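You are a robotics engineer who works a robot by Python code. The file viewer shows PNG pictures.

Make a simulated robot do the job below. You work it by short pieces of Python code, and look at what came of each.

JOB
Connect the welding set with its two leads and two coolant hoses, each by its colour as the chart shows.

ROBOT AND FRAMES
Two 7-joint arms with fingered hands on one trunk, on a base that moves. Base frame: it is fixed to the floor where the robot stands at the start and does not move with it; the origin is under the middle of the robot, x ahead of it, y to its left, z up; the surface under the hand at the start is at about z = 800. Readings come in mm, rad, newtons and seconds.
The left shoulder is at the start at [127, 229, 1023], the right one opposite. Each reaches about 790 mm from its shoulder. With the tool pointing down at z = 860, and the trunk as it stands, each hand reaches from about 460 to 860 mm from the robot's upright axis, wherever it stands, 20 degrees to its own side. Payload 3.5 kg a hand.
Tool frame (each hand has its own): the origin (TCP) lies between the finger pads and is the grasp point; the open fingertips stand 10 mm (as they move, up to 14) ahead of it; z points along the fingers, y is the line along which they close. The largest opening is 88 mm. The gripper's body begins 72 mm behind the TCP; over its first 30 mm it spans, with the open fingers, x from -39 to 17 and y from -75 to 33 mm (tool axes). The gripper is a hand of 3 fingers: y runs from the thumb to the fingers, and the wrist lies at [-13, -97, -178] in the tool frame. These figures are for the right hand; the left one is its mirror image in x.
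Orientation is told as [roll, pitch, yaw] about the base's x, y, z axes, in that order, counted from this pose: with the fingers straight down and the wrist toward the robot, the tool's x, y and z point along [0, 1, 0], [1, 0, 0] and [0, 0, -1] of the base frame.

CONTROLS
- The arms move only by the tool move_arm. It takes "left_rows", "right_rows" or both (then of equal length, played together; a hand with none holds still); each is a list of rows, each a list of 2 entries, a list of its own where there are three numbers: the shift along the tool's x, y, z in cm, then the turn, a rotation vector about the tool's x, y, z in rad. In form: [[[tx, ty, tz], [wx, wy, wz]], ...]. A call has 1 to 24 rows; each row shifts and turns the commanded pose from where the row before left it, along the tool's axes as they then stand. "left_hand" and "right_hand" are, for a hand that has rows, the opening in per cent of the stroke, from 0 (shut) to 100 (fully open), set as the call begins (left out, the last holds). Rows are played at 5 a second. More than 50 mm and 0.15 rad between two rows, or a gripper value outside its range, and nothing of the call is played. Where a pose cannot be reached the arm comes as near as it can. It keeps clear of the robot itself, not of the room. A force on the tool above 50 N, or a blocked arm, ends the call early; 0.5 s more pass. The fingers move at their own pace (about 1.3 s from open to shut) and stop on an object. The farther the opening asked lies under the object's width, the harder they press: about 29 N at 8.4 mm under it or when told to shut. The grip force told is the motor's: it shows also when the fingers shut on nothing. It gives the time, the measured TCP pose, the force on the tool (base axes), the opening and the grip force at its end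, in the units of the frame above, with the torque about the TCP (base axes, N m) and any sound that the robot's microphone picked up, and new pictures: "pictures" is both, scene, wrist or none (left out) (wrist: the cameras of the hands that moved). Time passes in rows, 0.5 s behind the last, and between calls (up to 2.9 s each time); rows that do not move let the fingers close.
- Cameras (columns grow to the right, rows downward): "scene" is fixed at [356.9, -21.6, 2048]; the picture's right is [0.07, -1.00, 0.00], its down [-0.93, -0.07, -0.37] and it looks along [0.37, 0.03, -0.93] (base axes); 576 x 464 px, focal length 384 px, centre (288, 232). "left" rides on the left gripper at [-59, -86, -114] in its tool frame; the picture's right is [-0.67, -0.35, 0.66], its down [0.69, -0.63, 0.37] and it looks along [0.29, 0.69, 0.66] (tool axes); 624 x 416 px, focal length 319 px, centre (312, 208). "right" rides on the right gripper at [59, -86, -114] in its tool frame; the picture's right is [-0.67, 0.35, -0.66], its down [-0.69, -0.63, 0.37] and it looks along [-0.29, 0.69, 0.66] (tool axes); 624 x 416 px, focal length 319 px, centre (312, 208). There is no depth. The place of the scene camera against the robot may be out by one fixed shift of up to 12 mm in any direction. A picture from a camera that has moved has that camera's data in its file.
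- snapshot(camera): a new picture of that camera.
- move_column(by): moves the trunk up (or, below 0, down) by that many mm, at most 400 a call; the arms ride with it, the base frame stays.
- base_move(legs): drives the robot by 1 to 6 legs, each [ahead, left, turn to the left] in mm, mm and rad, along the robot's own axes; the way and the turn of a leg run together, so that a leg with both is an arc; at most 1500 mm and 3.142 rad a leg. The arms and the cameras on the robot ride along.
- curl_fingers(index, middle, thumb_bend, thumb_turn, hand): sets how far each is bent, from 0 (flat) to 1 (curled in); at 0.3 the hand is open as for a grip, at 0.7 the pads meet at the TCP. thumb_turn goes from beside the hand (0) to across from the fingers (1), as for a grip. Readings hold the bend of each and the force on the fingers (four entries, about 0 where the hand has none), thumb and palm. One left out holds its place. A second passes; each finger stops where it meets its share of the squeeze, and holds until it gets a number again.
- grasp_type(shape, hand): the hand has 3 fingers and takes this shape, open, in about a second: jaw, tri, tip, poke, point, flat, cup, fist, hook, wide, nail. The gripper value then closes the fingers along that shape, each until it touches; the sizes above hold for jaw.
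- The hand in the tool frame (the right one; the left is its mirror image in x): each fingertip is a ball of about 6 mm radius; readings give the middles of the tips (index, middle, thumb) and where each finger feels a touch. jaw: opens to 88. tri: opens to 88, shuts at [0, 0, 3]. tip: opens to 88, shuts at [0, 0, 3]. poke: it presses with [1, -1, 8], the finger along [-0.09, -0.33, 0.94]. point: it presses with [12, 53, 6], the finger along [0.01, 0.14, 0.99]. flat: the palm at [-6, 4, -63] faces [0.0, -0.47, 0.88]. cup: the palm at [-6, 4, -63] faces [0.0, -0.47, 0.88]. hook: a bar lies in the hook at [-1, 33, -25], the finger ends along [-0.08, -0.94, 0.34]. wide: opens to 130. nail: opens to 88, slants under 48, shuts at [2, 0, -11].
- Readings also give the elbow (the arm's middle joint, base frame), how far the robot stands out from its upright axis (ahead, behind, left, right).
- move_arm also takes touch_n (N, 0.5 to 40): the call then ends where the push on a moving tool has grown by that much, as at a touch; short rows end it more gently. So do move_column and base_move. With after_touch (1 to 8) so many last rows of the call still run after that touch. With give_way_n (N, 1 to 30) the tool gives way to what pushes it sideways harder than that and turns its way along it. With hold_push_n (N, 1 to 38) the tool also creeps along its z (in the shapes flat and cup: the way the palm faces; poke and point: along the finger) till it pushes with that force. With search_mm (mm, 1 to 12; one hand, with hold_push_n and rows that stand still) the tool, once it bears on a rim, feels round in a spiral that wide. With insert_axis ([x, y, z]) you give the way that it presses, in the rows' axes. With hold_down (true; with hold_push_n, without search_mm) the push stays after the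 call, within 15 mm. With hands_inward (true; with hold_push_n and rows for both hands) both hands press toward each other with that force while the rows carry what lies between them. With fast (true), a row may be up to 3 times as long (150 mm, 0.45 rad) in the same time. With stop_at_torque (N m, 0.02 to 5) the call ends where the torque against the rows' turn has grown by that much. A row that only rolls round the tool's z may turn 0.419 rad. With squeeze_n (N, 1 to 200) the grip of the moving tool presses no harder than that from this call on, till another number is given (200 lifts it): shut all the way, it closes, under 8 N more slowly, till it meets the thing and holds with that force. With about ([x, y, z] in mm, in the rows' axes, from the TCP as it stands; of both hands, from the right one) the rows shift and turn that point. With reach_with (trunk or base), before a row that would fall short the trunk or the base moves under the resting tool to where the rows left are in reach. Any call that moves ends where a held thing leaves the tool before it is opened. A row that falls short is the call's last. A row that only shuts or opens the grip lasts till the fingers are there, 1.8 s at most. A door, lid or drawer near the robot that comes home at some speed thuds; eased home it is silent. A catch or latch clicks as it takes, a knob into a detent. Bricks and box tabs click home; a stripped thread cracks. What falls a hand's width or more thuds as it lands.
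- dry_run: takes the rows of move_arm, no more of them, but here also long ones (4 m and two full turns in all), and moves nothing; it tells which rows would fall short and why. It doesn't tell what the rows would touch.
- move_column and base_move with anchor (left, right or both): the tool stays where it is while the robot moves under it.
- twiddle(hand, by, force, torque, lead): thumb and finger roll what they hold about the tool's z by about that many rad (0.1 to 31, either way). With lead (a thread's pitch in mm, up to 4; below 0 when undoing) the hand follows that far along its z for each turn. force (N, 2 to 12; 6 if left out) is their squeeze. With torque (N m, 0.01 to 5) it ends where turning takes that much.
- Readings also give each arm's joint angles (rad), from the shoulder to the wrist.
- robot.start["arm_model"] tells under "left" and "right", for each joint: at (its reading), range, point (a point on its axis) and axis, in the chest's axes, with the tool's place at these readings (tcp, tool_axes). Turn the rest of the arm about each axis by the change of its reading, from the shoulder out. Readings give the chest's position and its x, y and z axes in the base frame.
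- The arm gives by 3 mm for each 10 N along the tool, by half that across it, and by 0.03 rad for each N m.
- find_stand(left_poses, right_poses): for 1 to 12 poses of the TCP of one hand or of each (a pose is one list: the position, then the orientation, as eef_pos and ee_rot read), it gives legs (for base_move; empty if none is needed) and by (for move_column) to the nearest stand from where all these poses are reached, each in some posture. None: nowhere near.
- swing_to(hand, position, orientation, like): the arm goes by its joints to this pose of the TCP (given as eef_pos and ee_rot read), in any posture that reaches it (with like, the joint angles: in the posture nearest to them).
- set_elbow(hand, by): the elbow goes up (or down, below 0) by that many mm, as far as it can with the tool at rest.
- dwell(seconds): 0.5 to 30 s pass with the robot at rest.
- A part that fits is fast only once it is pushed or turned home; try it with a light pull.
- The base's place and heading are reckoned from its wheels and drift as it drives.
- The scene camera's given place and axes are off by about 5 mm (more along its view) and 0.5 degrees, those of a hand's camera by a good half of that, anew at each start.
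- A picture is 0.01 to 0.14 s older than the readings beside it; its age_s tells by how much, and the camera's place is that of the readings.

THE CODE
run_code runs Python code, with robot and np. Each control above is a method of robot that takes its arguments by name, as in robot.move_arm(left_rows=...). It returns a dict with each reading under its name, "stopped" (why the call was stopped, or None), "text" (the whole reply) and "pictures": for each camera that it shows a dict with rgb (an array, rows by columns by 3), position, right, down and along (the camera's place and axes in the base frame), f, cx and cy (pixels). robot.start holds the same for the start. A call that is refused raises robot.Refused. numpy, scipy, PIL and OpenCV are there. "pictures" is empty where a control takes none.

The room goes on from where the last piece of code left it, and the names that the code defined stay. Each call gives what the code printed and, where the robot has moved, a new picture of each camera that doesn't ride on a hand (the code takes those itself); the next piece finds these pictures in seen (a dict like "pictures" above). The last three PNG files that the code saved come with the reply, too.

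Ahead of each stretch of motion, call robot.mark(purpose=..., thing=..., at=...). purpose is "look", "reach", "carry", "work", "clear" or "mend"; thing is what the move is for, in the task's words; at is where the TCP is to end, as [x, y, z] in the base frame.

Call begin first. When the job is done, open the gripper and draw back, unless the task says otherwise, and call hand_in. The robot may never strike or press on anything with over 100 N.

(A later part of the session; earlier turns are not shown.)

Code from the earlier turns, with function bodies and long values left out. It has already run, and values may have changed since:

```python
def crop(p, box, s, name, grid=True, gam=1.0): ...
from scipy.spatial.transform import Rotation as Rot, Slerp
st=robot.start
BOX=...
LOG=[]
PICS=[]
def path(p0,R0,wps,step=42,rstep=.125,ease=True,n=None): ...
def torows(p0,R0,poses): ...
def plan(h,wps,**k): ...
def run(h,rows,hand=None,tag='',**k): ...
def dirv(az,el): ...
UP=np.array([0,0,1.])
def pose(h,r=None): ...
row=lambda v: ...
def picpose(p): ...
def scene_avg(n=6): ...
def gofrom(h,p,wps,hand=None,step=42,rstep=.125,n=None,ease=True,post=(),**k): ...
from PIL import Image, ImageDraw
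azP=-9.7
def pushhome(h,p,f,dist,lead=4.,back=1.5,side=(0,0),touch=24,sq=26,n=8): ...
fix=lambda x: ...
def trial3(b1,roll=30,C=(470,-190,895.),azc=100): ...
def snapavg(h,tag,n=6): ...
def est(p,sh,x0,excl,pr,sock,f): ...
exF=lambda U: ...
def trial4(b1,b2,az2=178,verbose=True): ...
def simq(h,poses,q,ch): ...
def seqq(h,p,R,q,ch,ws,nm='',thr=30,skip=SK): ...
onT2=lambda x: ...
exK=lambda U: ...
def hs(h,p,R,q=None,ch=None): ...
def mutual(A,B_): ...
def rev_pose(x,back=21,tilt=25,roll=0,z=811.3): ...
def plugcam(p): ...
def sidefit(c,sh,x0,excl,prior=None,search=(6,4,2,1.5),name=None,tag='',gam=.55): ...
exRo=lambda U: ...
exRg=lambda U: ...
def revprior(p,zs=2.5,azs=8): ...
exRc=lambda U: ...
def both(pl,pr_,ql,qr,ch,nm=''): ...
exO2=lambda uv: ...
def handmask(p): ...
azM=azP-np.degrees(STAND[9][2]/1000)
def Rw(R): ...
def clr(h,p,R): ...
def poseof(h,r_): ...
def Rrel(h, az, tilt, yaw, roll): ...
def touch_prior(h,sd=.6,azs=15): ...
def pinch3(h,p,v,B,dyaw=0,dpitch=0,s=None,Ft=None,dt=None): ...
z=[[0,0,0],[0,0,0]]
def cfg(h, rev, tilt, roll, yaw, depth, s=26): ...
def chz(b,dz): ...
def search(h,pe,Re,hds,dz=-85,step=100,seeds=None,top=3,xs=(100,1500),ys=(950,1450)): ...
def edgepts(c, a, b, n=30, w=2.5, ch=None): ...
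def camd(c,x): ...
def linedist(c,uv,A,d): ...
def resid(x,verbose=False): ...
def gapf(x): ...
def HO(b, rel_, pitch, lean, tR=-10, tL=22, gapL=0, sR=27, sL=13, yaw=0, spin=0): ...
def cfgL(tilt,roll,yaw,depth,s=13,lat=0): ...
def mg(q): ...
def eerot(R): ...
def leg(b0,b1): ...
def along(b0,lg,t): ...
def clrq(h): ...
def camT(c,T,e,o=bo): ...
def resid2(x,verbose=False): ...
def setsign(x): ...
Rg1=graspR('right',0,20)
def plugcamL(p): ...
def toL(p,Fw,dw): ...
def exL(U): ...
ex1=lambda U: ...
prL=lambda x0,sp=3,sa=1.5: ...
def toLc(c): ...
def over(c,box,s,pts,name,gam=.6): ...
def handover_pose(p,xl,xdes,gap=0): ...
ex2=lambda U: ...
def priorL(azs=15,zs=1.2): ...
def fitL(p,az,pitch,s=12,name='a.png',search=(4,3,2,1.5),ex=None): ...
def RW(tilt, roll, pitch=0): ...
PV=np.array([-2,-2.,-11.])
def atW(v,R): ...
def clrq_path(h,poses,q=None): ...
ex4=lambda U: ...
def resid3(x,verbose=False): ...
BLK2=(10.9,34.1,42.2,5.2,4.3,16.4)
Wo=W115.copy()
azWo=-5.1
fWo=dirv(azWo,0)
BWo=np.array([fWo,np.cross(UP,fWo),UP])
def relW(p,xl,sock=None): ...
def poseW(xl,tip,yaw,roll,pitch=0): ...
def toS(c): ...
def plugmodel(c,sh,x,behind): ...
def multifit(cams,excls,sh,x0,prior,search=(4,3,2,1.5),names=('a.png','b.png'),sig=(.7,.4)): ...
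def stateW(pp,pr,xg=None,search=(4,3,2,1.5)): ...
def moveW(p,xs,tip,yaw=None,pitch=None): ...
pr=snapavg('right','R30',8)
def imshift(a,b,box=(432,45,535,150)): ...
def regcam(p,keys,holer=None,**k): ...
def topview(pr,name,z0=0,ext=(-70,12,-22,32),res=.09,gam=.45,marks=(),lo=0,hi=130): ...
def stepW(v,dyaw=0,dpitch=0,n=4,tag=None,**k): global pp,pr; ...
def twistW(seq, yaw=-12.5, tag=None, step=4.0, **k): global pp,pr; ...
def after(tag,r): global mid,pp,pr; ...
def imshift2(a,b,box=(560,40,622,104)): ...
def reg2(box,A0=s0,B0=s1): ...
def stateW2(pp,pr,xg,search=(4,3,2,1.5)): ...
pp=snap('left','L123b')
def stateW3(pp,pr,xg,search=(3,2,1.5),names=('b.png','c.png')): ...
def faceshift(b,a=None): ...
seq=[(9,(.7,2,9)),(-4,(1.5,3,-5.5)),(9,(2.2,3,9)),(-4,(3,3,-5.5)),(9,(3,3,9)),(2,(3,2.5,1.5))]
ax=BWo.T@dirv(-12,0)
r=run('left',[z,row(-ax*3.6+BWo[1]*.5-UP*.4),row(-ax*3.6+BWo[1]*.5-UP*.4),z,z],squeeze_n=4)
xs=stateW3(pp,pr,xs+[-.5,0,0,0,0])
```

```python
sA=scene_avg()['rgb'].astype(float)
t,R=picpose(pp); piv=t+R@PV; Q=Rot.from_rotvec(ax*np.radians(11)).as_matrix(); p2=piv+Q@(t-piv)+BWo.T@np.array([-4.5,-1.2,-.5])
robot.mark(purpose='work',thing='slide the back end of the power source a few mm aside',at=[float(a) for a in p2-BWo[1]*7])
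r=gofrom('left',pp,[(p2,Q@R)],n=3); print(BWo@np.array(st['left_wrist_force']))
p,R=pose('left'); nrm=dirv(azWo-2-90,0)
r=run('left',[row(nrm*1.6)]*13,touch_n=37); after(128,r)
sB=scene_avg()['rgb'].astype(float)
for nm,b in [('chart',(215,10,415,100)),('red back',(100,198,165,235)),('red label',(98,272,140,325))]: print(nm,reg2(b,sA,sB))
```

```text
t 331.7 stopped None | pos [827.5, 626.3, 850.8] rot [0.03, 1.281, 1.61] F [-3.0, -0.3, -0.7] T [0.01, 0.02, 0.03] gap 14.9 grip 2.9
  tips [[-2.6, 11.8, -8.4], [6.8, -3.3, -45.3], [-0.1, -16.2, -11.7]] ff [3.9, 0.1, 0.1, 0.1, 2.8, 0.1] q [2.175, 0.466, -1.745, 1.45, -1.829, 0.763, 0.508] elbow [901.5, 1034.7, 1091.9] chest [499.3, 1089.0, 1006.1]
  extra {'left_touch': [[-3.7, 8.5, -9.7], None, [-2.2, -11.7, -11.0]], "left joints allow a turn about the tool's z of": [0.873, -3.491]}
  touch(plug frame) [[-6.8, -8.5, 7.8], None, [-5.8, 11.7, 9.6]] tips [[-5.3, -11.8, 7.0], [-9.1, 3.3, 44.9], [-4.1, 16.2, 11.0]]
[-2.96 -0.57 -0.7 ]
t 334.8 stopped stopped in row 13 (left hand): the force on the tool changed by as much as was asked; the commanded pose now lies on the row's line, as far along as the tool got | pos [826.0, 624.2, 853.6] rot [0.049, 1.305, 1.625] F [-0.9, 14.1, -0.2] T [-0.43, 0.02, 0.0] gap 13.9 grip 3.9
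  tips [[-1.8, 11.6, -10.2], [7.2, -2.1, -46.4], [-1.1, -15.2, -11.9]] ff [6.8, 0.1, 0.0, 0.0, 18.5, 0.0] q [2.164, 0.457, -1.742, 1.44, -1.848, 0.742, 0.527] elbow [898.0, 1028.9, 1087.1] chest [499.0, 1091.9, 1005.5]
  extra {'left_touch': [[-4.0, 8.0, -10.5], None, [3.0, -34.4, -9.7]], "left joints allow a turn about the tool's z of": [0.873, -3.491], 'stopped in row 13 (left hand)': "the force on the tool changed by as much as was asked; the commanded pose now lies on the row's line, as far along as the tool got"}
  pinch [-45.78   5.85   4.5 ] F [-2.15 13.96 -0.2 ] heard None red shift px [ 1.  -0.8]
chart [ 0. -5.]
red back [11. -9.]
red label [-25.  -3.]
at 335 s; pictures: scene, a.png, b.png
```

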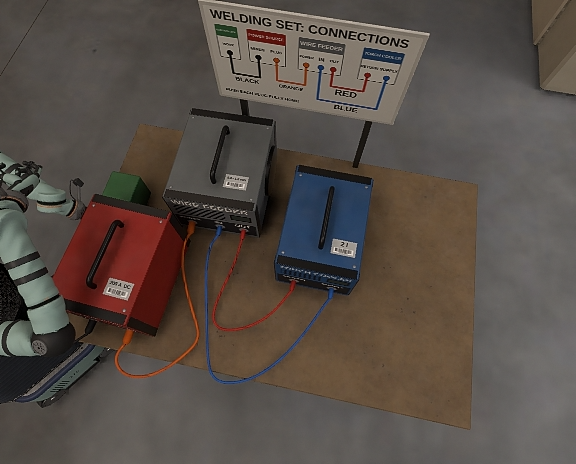

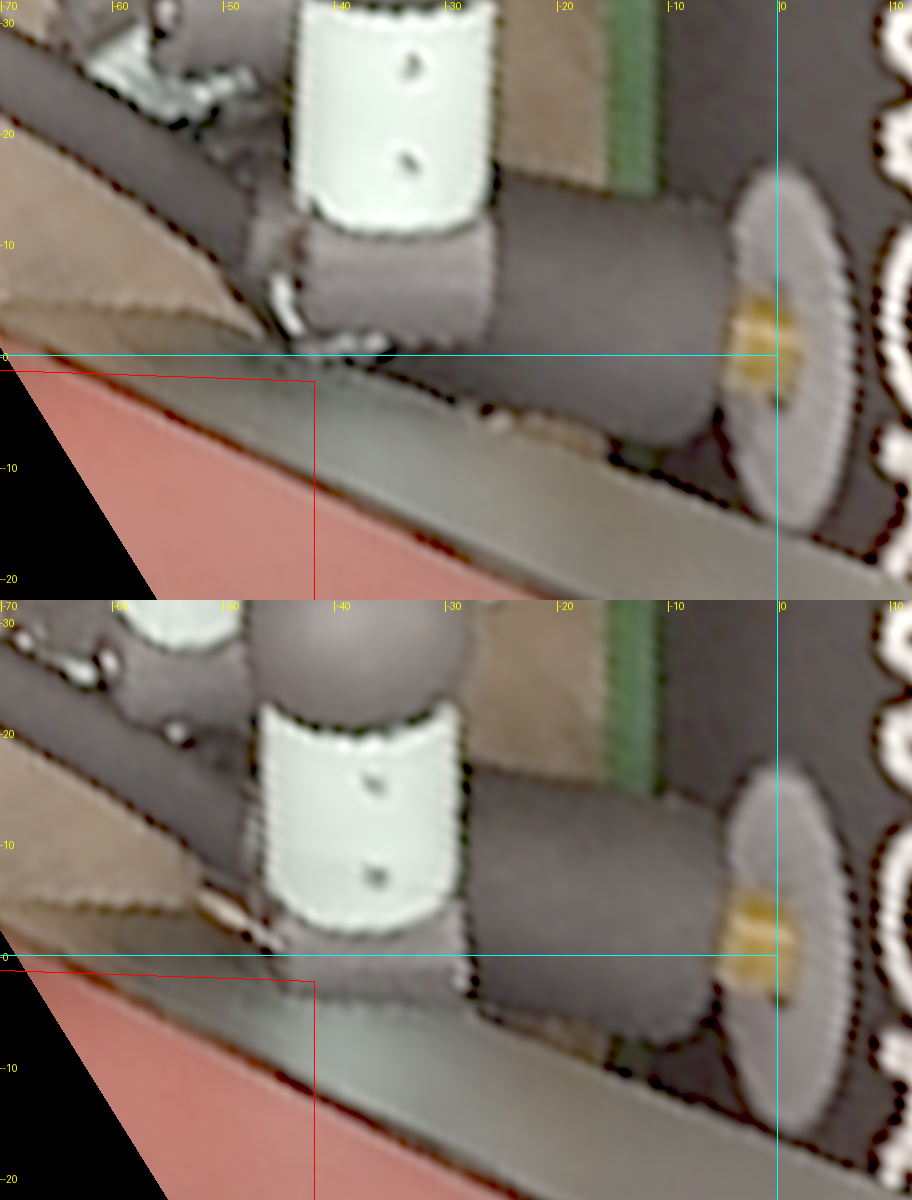

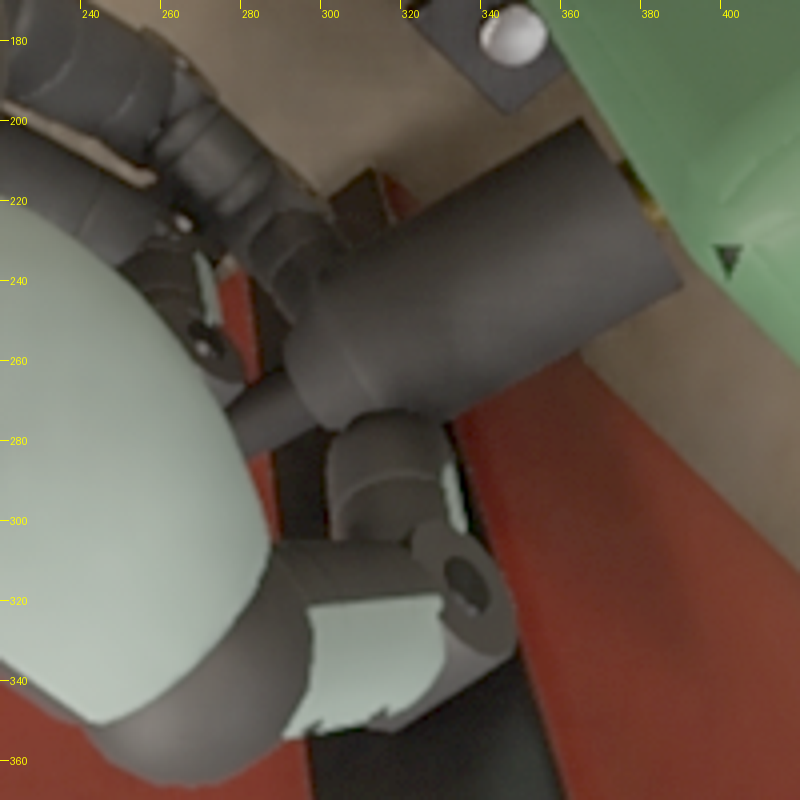

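```python
import inspect
sc=snapavg('scene','S200',6); pl_=snapavg('left','Lx',6); pr_=snapavg('right','Rx',6)
Image.fromarray(sc['rgb']).resize((1152,928),Image.LANCZOS).save('a.png')
Image.fromarray(pl_['rgb']).resize((1248,832),Image.LANCZOS).save('b.png')
Image.fromarray(pr_['rgb']).resize((1248,832),Image.LANCZOS).save('c.png')
print(Wo,azWo,BWo,PV,Rg1)
```

```text
[872.8 622.5 855.5] -5.1 [[ 1.   -0.09  0.  ]
 [ 0.09  1.   -0.  ]
 [ 0.    0.    1.  ]] [ -2.  -2. -11.] [[-0.94  0.    0.34]
 [ 0.    1.    0.  ]
 [-0.34  0.   -0.94]]
at 335 s; pictures: a.png, b.png, c.png
```

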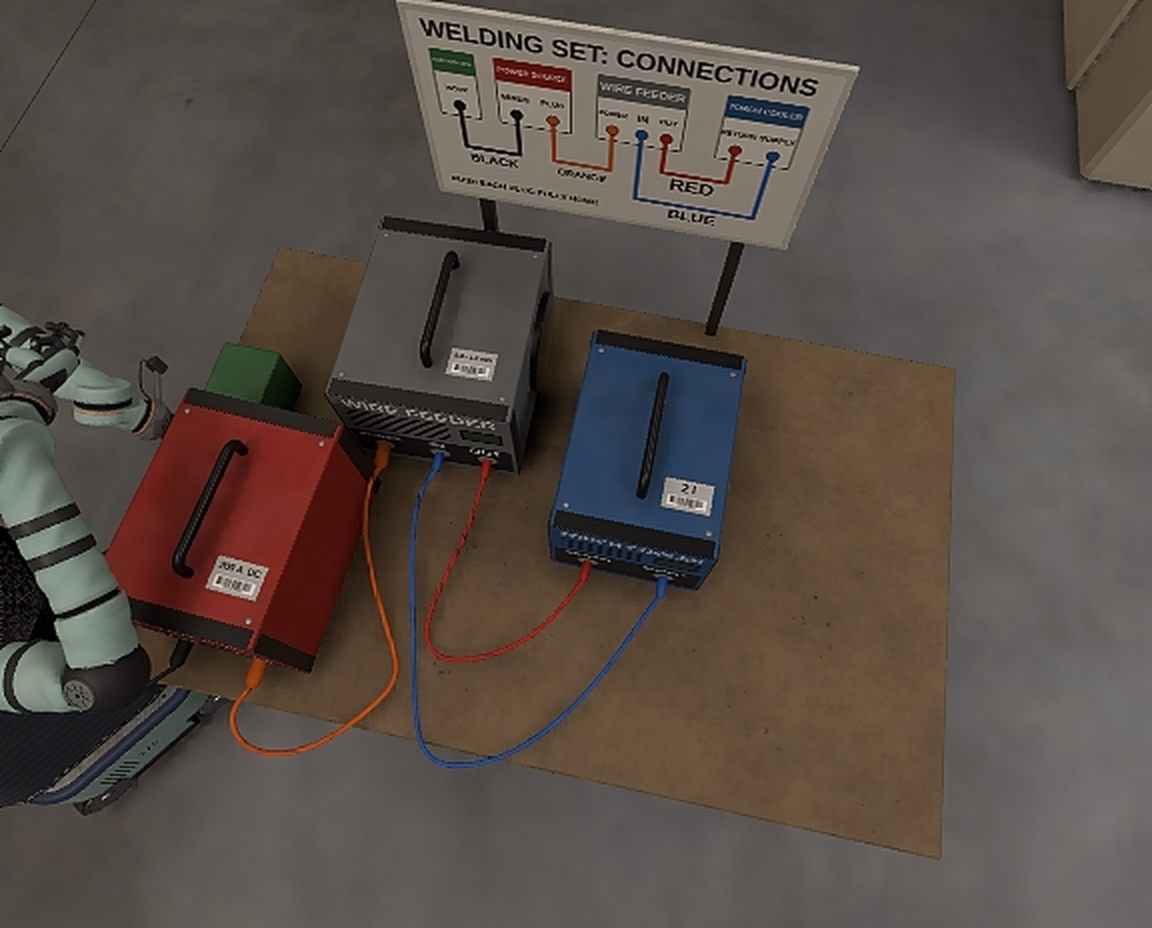

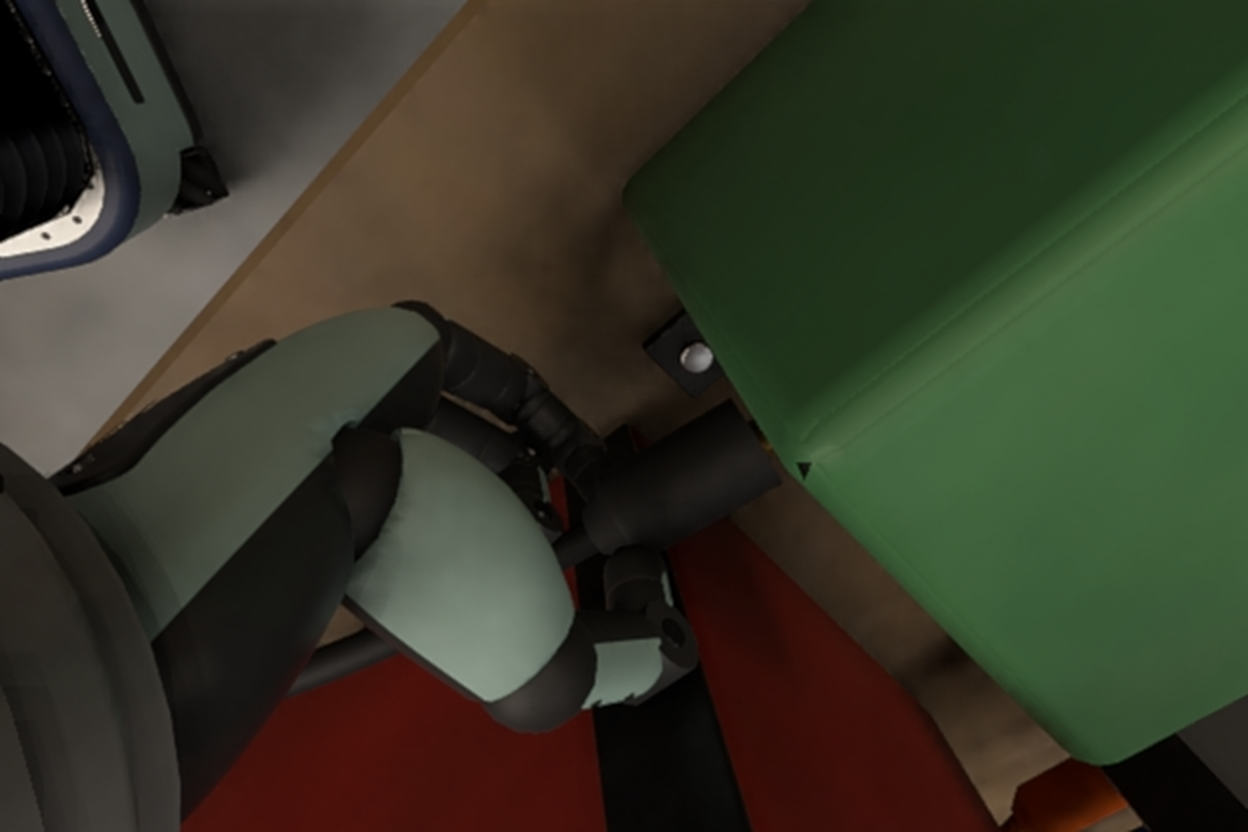

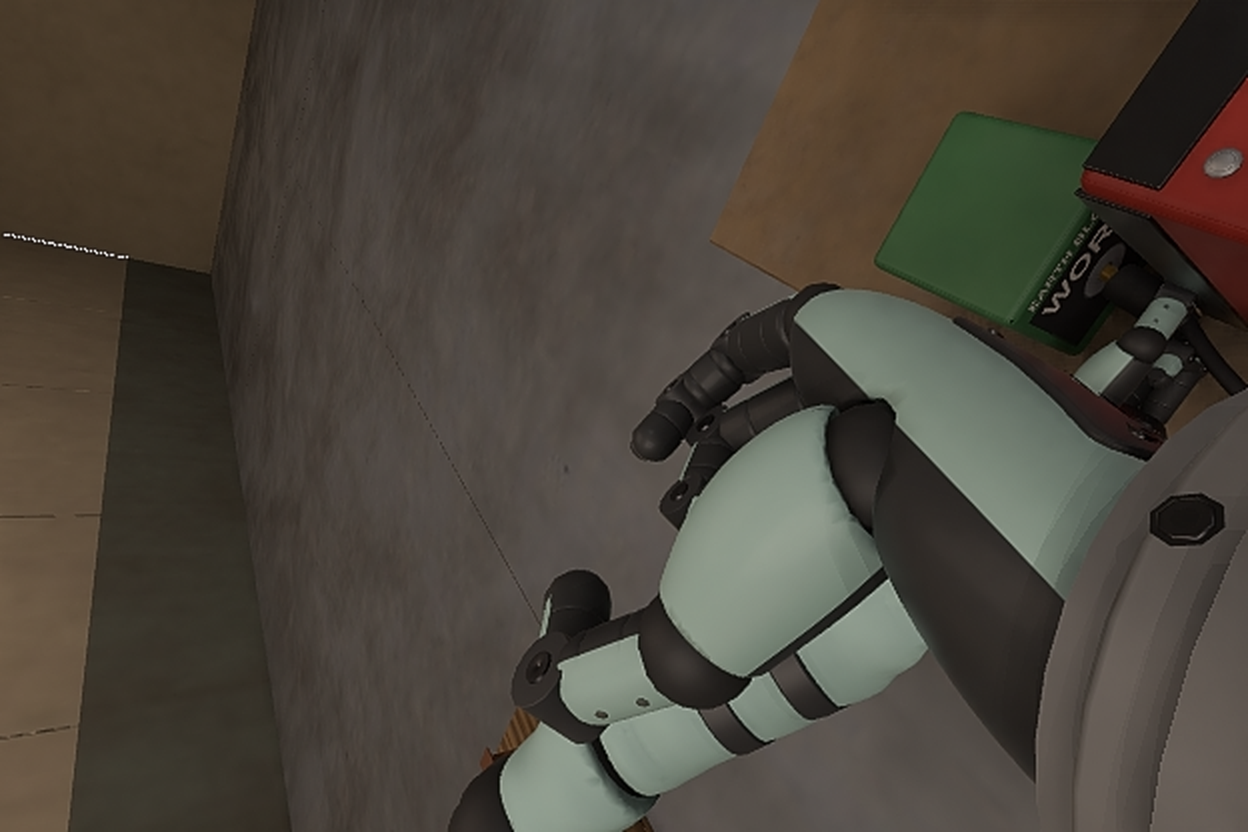

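```python
L_=[r for _,r in LOG if 'left_eef_pos' in r][-26:]
for r in L_:
    F=BWo@np.array(r.get('left_mean force',r['left_wrist_force'])); P=BWo@(np.array(r['left_eef_pos'])-Wo)
    print(r['t'],'P',P.round(1),'rot',r['left_ee_rot'],'F',F.round(1),'T',(BWo@np.array(r['left_wrist_torque'])).round(2),'gap',r['left_finger_gap'],'g',r['left_gripper_force'],'b',r['left_bend'],'ff',r['left_finger forces'],'\n      tips',r['left_fingertips'][0],r['left_fingertips'][2],'touch',r.get('left_touch'))
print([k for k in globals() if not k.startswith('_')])
```

```text
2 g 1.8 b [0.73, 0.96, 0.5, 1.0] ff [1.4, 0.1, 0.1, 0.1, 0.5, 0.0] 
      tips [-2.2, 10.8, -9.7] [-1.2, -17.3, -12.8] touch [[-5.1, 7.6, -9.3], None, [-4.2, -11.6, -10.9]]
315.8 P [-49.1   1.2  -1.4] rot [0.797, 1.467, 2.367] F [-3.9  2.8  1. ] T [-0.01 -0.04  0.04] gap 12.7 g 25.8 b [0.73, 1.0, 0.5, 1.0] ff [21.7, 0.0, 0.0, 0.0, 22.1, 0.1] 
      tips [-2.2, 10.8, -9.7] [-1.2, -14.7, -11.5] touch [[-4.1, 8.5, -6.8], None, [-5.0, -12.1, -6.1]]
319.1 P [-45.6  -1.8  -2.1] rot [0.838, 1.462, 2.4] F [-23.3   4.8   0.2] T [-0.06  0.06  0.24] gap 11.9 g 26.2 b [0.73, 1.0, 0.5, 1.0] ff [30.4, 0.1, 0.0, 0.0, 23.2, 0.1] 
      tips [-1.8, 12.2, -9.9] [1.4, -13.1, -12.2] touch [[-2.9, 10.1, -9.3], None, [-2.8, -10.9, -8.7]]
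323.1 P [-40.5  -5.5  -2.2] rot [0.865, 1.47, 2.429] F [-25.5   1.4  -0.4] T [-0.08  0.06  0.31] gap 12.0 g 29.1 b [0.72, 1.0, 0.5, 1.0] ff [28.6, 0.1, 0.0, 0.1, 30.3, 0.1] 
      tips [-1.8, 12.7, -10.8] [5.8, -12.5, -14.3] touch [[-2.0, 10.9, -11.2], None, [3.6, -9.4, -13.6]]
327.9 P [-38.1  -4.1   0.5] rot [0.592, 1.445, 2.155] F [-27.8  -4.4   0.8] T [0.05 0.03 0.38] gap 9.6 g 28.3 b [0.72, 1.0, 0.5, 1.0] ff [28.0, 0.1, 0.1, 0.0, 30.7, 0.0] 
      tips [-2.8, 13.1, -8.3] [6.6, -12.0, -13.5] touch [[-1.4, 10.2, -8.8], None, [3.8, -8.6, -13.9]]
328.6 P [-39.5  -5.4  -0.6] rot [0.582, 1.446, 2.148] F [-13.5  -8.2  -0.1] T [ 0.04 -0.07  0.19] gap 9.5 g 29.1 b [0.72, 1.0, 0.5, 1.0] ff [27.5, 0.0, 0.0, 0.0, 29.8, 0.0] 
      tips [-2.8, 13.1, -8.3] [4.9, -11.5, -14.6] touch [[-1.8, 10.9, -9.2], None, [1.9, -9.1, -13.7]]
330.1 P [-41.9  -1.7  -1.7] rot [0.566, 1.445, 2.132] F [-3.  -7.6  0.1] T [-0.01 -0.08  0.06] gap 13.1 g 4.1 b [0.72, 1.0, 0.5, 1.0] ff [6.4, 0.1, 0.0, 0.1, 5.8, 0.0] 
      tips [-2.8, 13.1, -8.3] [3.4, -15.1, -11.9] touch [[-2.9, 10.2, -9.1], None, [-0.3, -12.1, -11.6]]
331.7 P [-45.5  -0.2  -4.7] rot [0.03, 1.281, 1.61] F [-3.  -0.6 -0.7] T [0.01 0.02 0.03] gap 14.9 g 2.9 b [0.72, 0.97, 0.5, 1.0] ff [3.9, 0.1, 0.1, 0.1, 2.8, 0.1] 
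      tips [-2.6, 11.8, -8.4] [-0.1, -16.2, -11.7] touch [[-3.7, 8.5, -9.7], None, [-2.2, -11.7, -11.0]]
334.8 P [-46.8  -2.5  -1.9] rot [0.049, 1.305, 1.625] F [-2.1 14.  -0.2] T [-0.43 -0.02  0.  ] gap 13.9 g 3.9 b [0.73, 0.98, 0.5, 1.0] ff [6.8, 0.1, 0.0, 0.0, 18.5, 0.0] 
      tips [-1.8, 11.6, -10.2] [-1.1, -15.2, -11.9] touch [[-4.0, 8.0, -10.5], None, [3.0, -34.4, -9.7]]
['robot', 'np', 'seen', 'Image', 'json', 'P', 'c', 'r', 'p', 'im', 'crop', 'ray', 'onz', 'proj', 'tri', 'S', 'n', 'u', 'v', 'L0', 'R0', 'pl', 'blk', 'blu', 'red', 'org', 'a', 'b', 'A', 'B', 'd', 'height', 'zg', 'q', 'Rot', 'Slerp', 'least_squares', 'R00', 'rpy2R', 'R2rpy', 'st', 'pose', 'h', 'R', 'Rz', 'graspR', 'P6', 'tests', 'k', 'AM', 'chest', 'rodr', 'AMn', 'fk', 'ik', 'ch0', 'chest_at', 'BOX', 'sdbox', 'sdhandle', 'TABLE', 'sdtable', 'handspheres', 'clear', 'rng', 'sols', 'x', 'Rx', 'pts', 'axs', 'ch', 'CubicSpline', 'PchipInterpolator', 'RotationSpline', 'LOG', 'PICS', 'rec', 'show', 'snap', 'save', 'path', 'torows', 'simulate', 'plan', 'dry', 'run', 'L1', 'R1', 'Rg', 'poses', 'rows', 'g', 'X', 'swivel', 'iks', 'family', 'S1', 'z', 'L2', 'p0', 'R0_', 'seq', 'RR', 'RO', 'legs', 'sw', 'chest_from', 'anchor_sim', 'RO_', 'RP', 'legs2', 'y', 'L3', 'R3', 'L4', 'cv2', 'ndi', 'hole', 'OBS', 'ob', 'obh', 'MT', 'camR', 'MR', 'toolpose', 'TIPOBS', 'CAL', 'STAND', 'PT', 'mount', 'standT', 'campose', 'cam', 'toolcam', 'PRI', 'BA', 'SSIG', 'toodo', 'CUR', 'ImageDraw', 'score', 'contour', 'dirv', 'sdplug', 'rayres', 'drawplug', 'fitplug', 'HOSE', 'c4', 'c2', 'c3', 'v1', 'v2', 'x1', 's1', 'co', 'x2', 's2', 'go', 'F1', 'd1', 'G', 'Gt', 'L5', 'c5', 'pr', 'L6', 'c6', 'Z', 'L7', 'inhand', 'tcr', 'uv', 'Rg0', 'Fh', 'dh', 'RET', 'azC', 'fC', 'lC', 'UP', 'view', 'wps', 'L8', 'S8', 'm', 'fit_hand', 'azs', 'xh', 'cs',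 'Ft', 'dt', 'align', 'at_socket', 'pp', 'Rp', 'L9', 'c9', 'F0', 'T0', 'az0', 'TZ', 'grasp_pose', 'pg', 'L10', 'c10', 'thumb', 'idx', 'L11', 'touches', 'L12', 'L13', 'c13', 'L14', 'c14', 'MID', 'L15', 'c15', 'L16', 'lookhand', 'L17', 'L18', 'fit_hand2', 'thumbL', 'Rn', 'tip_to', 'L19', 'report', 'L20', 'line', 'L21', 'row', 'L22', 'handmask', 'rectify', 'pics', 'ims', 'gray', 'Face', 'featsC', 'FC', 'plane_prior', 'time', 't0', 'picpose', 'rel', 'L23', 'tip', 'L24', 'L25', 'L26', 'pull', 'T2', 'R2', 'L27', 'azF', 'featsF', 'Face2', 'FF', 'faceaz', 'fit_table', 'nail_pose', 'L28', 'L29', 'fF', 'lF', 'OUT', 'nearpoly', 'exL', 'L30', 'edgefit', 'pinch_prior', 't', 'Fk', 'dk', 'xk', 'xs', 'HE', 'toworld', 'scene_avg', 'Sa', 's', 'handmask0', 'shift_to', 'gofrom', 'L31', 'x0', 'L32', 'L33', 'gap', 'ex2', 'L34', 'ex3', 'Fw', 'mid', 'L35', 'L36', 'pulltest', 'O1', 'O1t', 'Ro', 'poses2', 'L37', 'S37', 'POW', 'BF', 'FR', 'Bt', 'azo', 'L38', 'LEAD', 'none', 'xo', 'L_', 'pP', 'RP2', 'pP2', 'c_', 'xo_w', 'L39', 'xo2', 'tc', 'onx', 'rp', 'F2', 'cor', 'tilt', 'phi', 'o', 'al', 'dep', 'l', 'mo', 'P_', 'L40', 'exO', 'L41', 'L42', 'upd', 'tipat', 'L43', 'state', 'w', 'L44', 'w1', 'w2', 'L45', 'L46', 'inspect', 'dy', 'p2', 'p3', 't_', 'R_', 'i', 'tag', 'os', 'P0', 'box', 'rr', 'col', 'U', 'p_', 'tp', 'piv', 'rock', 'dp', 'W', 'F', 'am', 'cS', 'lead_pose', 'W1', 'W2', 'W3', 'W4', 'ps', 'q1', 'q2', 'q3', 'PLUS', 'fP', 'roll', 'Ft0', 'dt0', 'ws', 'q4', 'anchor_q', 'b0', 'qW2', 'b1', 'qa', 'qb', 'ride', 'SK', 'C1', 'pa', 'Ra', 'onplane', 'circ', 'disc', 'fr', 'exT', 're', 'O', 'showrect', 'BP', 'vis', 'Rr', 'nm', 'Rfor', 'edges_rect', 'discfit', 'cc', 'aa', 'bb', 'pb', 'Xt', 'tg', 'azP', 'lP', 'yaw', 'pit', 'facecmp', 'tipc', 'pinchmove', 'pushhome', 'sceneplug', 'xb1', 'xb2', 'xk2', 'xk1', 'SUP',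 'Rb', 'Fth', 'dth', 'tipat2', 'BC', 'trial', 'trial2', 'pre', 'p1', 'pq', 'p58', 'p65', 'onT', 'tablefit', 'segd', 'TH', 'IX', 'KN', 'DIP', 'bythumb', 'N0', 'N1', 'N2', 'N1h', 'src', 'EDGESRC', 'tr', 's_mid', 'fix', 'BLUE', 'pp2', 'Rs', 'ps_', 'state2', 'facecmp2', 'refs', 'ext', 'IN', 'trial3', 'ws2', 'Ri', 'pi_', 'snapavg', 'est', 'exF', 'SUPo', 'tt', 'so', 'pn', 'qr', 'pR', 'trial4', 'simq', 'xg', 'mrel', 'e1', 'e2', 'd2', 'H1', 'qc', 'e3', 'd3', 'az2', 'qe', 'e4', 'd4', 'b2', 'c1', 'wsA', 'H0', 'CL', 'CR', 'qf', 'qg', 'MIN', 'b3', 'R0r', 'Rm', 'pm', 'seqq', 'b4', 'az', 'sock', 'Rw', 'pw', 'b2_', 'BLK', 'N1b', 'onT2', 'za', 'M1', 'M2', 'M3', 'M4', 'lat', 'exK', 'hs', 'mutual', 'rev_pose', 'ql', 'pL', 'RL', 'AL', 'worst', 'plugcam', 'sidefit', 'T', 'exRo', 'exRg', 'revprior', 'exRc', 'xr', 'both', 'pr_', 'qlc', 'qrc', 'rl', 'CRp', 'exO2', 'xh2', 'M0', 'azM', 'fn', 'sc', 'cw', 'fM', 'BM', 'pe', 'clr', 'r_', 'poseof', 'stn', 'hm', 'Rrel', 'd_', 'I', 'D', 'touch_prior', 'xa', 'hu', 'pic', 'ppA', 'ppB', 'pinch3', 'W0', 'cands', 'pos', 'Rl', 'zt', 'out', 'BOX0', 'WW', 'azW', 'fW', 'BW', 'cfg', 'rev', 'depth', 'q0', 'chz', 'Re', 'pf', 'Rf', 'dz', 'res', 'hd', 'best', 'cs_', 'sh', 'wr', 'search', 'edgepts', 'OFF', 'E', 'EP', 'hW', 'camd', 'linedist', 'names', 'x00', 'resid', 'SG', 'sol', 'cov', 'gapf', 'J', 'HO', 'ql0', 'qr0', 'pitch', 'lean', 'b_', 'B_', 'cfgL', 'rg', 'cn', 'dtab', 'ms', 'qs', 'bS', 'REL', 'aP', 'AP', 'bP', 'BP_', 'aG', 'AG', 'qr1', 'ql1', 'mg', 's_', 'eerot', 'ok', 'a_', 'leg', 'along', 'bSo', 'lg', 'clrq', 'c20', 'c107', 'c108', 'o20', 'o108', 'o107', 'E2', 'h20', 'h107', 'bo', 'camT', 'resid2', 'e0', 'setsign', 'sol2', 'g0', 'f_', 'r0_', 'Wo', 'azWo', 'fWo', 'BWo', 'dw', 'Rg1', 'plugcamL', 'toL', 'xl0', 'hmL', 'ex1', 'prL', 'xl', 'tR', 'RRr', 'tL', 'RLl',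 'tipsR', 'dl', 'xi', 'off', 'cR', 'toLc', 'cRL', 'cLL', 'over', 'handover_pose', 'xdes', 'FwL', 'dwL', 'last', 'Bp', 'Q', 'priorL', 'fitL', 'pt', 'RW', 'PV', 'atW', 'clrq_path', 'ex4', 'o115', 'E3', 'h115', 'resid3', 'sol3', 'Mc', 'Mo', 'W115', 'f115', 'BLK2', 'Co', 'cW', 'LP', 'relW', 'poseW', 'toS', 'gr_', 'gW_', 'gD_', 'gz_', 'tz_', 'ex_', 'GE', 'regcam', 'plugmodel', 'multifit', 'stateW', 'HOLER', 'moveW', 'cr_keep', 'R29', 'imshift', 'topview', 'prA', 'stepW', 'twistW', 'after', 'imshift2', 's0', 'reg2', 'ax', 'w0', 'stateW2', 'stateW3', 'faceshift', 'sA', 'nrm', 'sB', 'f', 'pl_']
at 335 s; pictures: none, as the robot has not moved
```

```python
L_=[r for _,r in LOG if 'left_eef_pos' in r][-17:-7]
for r in L_:
    F=BWo@np.array(r.get('left_mean force',r['left_wrist_force'])); P=BWo@(np.array(r['left_eef_pos'])-Wo)
    print(r['t'],'P',P.round(1),'F',F.round(1),'T',(BWo@np.array(r['left_wrist_torque'])).round(2),'gap',r['left_finger_gap'],'g',r['left_gripper_force'],'ff',r['left_finger forces'][0],r['left_finger forces'][4],'tips',r['left_fingertips'][0],r['left_fingertips'][2])
print(BOX, azM, azP)
print([(i,p_['tag']) for i,p_ in enumerate(PICS)][-75:])
crop(pl_,(270,150,400,270),8,'a.png',gam=.5)
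crop(sc,(60,150,230,360),5,'b.png',gam=.6)
```

```text
299.9 P [-92.2  38.    7.7] F [-0.4  0.7 -0.8] T [-0.04 -0.01 -0.02] gap 14.8 g 21.9 ff 20.2 19.3 tips [-3.7, 12.6, -9.8] [-1.2, -16.7, -11.4]
302.3 P [-42.7   4.2  -0.9] F [0.5 0.8 0.6] T [-0.06 -0.06 -0.02] gap 14.7 g 22.5 ff 19.2 18.2 tips [-2.9, 11.7, -11.3] [-3.3, -16.3, -11.1]
304.9 P [-36.8  -2.2  -5.2] F [-1.2  0.1 -0.3] T [-0.07 -0.01 -0.03] gap 14.8 g 21.9 ff 21.3 20.0 tips [-3.6, 12.1, -9.9] [-2.9, -16.4, -11.9]
306.7 P [-26.6  -5.7  -2.9] F [-2.1  2.7  0.6] T [-0.07 -0.02 -0.01] gap 14.8 g 22.0 ff 21.5 20.2 tips [-3.2, 12.1, -11.1] [-2.9, -16.4, -11.9]
308.1 P [-23.5  -4.8  -3.8] F [-11.6   2.1   0.9] T [-0.04  0.04  0.14] gap 15.3 g 21.6 ff 22.6 18.5 tips [-2.1, 11.1, -11.0] [-1.4, -15.3, -11.9]
310.1 P [-20.6  -5.8  -5.4] F [-15.1   3.9  -0.4] T [-0.02 -0.02  0.15] gap 14.9 g 25.3 ff 24.5 21.1 tips [-2.3, 12.8, -10.5] [1.0, -15.9, -12.5]
311.1 P [-18.   -6.3  -5.1] F [-13.8  10.   -2.1] T [-0.07 -0.04 -0.18] gap 14.4 g 26.0 ff 23.2 21.2 tips [-3.0, 13.6, -10.2] [2.5, -14.8, -11.4]
312.2 P [-19.6  -5.7  -3. ] F [-4.9  2.3 -1.5] T [-0.1  -0.03  0.  ] gap 14.4 g 26.1 ff 27.4 19.4 tips [-3.0, 13.6, -10.2] [-0.5, -14.5, -11.9]
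314.7 P [-49.3   1.5  -1.3] F [-0.7 -0.2  0.3] T [-0.01  0.02  0.02] gap 16.2 g 1.8 ff 1.4 0.5 tips [-2.2, 10.8, -9.7] [-1.2, -17.3, -12.8]
315.8 P [-49.1   1.2  -1.4] F [-3.9  2.8  1. ] T [-0.01 -0.04  0.04] gap 12.7 g 25.8 ff 21.7 22.1 tips [-2.2, 10.8, -9.7] [-1.2, -14.7, -11.5]
{'red': ((np.float64(462.14634669892087), np.float64(404.1382264013195)), -9.95, 330.6, 240, 1036.5), 'grey': ((np.float64(820.9754960538953), np.float64(111.94607977639242)), np.float64(-4.93018728744851), 338, 280, 1017), 'blue': ((648, -198), -7.5, 331, 245, 998), 'green': ((np.float64(864.6958046790819), np.float64(530.9019925561)), np.float64(-7.7391780221684705), 99, 99.1, 919.8)} -8.534497493981684 -9.7
[(93, 'L88'), (94, 'L89'), (95, 'L90'), (96, 'L91'), (97, 'L92'), (98, 'L93'), (99, 'R11'), (100, 'R12'), (101, 'R13'), (102, 'R14'), (103, 'L94'), (104, 'R15'), (105, 'L95'), (106, 'R16'), (107, 'L96'), (108, 'R17'), (109, 'L97'), (110, 'L98'), (111, 'L99'), (112, 'L100'), (113, 'L101'), (114, 'L102'), (115, 'L103'), (116, 'L104'), (117, 'L105'), (118, 'R18'), (119, 'L106'), (120, 'R19'), (121, 'L107'), (122, 'R20'), (123, 'L108'), (124, 'L109'), (125, 'R21'), (126, 'L110'), (127, 'R22'), (128, 'L111'), (129, 'R23'), (130, 'L112'), (131, 'R24'), (132, 'L113'), (133, 'R25'), (134, 'L114'), (135, 'R26'), (136, 'L115'), (137, 'R27'), (138, 'L116'), (139, 'R28'), (140, 'L117'), (141, 'R29'), (142, 'L118'), (143, 'R30'), (144, 'L119'), (145, 'R31'), (146, 'L120'), (147, 'R32'), (148, 'L121'), (149, 'R33'), (150, 'L122'), (151, 'R34'), (152, 'L123'), (153, 'R35'), (154, 'L123b'), (155, 'L124'), (156, 'R36'), (157, 'L125'), (158, 'R37'), (159, 'L126'), (160, 'R38'), (161, 'L127'), (162, 'R39'), (163, 'L128'), (164, 'R40'), (165, 'S200'), (166, 'Lx'), (167, 'Rx')]
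at 335 s; pictures: a.png, b.png
```

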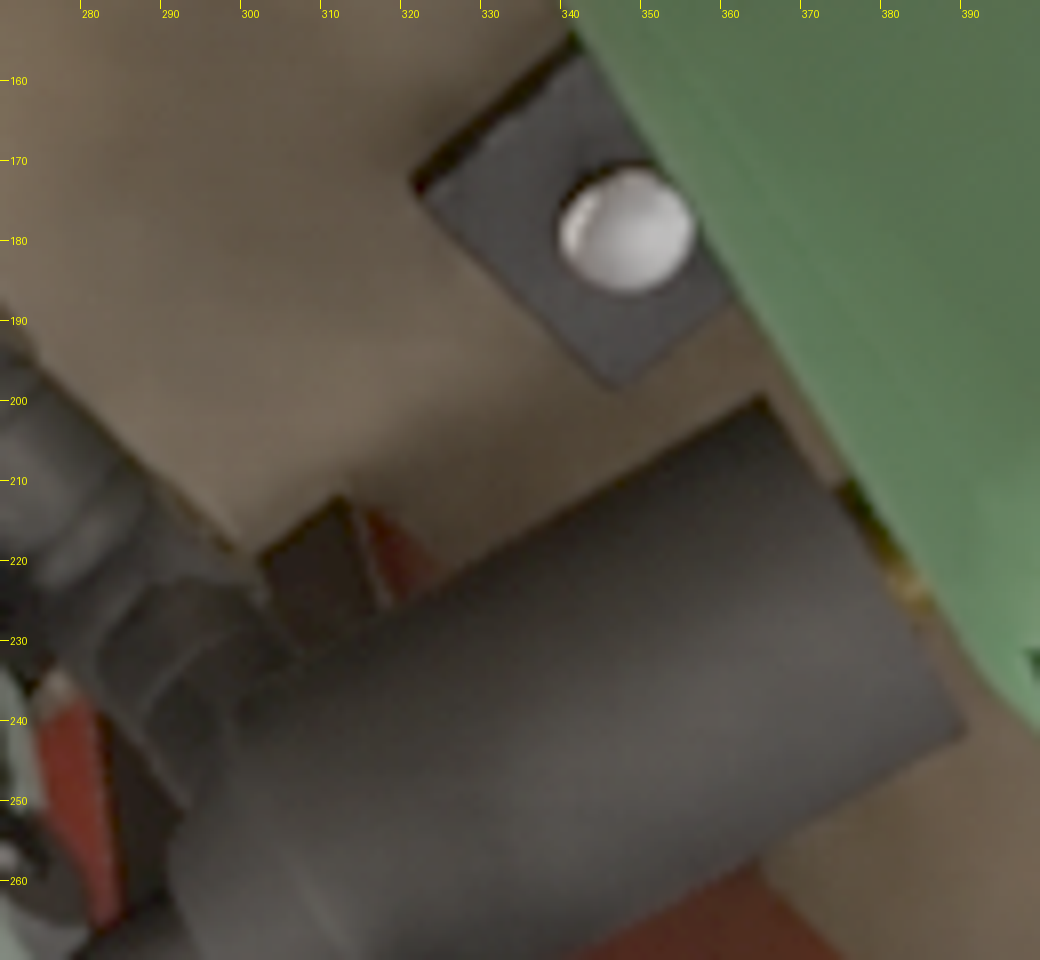

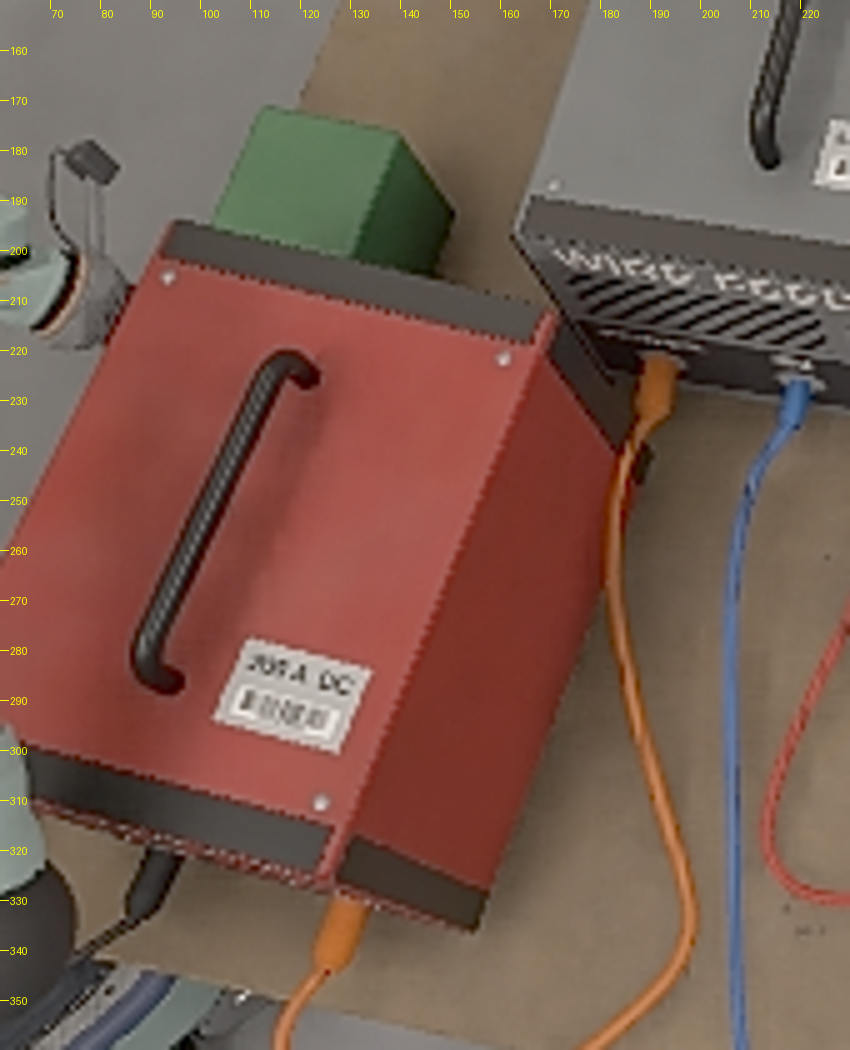

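```python
pp,pr=pl_,pr_
print(BLK2)
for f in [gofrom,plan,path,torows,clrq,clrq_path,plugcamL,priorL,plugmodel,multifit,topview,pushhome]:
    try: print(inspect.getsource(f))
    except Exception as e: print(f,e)
xs=stateW3(pp,pr,[-8.4,2.5,1.0,-11.7,-5],names=('a.png','b.png')); print(xs)
```

```text
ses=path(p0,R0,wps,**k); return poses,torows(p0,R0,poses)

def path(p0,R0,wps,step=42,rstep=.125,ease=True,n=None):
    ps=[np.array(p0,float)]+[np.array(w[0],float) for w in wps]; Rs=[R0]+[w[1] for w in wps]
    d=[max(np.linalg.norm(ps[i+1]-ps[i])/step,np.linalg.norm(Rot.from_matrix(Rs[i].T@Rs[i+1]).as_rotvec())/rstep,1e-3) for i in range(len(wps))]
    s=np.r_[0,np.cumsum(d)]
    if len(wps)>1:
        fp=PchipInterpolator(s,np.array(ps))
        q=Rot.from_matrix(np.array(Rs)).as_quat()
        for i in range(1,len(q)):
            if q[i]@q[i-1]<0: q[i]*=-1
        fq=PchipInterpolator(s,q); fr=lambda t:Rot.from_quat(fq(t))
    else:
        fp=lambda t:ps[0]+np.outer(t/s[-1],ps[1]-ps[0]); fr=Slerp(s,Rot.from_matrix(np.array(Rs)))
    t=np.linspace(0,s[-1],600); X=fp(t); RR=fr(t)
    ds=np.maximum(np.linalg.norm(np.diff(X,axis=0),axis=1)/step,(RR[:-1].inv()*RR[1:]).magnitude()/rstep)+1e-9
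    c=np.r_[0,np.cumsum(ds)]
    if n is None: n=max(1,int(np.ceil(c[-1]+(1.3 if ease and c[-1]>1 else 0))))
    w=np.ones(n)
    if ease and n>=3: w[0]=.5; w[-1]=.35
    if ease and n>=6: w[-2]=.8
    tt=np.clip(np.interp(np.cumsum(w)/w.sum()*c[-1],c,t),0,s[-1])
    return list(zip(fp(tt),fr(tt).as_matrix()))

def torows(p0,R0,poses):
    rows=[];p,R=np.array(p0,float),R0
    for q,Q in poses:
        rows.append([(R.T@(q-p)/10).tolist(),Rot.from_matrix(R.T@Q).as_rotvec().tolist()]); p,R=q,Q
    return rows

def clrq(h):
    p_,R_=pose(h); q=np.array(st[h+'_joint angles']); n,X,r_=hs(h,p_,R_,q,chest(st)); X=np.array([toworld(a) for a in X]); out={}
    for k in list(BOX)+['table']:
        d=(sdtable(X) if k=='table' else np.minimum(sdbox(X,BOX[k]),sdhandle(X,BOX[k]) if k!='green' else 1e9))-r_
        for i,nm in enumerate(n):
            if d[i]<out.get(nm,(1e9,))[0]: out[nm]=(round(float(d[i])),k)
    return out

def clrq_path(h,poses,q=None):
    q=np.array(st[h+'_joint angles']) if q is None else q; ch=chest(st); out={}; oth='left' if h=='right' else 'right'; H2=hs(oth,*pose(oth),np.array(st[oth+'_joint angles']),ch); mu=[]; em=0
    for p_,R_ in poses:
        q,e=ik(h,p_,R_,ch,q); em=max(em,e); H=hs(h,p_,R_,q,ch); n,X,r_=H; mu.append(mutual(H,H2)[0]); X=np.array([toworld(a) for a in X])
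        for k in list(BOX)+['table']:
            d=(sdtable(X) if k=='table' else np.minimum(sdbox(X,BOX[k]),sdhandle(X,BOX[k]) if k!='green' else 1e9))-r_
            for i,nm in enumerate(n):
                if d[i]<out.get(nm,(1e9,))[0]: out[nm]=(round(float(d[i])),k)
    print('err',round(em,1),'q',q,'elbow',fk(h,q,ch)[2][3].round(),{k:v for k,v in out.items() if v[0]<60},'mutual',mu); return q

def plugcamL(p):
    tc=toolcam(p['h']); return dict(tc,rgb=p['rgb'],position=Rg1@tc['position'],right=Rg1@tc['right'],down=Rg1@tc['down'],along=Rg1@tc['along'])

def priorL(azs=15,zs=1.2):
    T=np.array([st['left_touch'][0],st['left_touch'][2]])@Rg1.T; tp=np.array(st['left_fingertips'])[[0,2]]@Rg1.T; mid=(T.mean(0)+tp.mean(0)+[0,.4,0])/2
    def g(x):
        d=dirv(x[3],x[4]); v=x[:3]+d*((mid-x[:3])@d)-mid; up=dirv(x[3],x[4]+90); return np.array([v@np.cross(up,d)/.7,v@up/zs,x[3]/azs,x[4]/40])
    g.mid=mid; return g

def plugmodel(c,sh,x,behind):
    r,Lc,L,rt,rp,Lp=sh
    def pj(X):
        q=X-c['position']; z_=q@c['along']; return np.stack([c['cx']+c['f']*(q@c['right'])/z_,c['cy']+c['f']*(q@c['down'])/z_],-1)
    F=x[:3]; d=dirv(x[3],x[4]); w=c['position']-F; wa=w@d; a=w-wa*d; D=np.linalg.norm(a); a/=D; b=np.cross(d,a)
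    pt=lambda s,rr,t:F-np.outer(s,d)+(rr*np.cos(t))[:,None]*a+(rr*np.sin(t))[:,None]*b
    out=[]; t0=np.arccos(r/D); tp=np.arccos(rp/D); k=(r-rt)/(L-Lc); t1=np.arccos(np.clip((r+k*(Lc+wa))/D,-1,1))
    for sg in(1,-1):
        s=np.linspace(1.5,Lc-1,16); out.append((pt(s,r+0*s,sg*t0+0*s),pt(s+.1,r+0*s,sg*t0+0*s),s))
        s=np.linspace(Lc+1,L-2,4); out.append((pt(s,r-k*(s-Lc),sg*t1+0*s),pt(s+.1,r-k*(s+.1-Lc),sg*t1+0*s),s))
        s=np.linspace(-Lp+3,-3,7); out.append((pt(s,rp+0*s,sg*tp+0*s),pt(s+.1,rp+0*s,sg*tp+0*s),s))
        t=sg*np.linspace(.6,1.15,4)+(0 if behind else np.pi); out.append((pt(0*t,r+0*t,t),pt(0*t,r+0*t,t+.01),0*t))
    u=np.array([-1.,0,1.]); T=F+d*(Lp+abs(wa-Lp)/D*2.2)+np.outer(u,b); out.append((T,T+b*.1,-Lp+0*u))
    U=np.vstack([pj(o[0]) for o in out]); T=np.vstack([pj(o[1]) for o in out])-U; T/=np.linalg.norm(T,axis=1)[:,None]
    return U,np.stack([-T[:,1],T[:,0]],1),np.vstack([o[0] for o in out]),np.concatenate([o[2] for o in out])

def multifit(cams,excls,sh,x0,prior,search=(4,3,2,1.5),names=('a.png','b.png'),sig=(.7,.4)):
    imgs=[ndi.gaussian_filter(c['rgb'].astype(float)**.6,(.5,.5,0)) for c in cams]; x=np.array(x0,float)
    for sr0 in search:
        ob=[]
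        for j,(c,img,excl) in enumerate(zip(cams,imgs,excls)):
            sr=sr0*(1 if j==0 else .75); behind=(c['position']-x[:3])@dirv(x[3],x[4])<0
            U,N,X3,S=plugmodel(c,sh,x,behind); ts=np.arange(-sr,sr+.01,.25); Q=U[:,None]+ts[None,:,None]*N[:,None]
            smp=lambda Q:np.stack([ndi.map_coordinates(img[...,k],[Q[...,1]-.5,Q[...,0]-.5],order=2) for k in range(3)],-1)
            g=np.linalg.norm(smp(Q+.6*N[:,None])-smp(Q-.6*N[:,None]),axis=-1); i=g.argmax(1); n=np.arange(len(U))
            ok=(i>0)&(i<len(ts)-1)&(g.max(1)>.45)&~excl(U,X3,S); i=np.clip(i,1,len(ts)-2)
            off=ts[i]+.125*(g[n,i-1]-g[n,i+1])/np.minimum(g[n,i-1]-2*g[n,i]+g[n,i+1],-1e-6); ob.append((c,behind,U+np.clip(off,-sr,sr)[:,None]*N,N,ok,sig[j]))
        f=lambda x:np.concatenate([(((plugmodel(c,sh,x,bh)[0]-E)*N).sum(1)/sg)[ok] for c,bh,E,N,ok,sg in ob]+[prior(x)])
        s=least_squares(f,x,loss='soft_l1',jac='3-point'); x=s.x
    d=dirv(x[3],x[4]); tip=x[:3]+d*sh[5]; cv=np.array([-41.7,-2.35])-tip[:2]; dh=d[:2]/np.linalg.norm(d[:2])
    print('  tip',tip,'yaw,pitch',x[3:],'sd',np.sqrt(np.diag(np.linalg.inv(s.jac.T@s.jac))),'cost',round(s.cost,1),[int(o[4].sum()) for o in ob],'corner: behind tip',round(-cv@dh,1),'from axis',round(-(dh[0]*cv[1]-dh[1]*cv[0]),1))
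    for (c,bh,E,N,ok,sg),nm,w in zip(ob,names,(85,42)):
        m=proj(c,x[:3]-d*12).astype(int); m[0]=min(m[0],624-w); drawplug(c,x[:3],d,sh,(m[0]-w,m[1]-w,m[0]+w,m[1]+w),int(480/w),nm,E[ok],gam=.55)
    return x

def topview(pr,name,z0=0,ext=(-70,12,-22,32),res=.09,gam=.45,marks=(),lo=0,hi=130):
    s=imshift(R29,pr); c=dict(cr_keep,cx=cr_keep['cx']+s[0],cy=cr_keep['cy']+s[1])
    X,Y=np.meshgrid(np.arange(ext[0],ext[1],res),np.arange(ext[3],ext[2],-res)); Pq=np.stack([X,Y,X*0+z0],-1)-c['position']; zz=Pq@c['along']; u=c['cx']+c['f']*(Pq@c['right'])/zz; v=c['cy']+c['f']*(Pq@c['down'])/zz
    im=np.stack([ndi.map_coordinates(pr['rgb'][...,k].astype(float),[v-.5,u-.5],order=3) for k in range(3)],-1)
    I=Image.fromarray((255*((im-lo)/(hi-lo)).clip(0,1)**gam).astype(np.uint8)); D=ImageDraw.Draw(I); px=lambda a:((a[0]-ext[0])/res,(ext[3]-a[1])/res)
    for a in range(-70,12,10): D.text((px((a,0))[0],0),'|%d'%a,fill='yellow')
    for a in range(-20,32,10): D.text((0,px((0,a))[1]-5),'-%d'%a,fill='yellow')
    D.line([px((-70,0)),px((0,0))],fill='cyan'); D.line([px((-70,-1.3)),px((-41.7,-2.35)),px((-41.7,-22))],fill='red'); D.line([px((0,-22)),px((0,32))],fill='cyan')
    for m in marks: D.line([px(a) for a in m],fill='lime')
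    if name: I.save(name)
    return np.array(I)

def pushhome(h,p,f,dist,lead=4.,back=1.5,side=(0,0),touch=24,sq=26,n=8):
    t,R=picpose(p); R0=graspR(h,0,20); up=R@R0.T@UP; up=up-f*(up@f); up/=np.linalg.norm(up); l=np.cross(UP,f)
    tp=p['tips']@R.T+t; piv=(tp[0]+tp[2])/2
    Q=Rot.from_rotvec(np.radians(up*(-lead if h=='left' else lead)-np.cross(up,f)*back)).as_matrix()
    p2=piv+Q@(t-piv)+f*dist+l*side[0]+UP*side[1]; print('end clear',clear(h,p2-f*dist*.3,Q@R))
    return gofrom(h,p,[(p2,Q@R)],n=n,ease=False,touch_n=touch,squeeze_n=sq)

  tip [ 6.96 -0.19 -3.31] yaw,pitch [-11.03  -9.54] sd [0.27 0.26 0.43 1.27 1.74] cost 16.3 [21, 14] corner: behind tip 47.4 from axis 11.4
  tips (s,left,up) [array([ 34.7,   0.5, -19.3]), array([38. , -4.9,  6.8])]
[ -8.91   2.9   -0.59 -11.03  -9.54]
at 335 s; pictures: a.png, b.png
```

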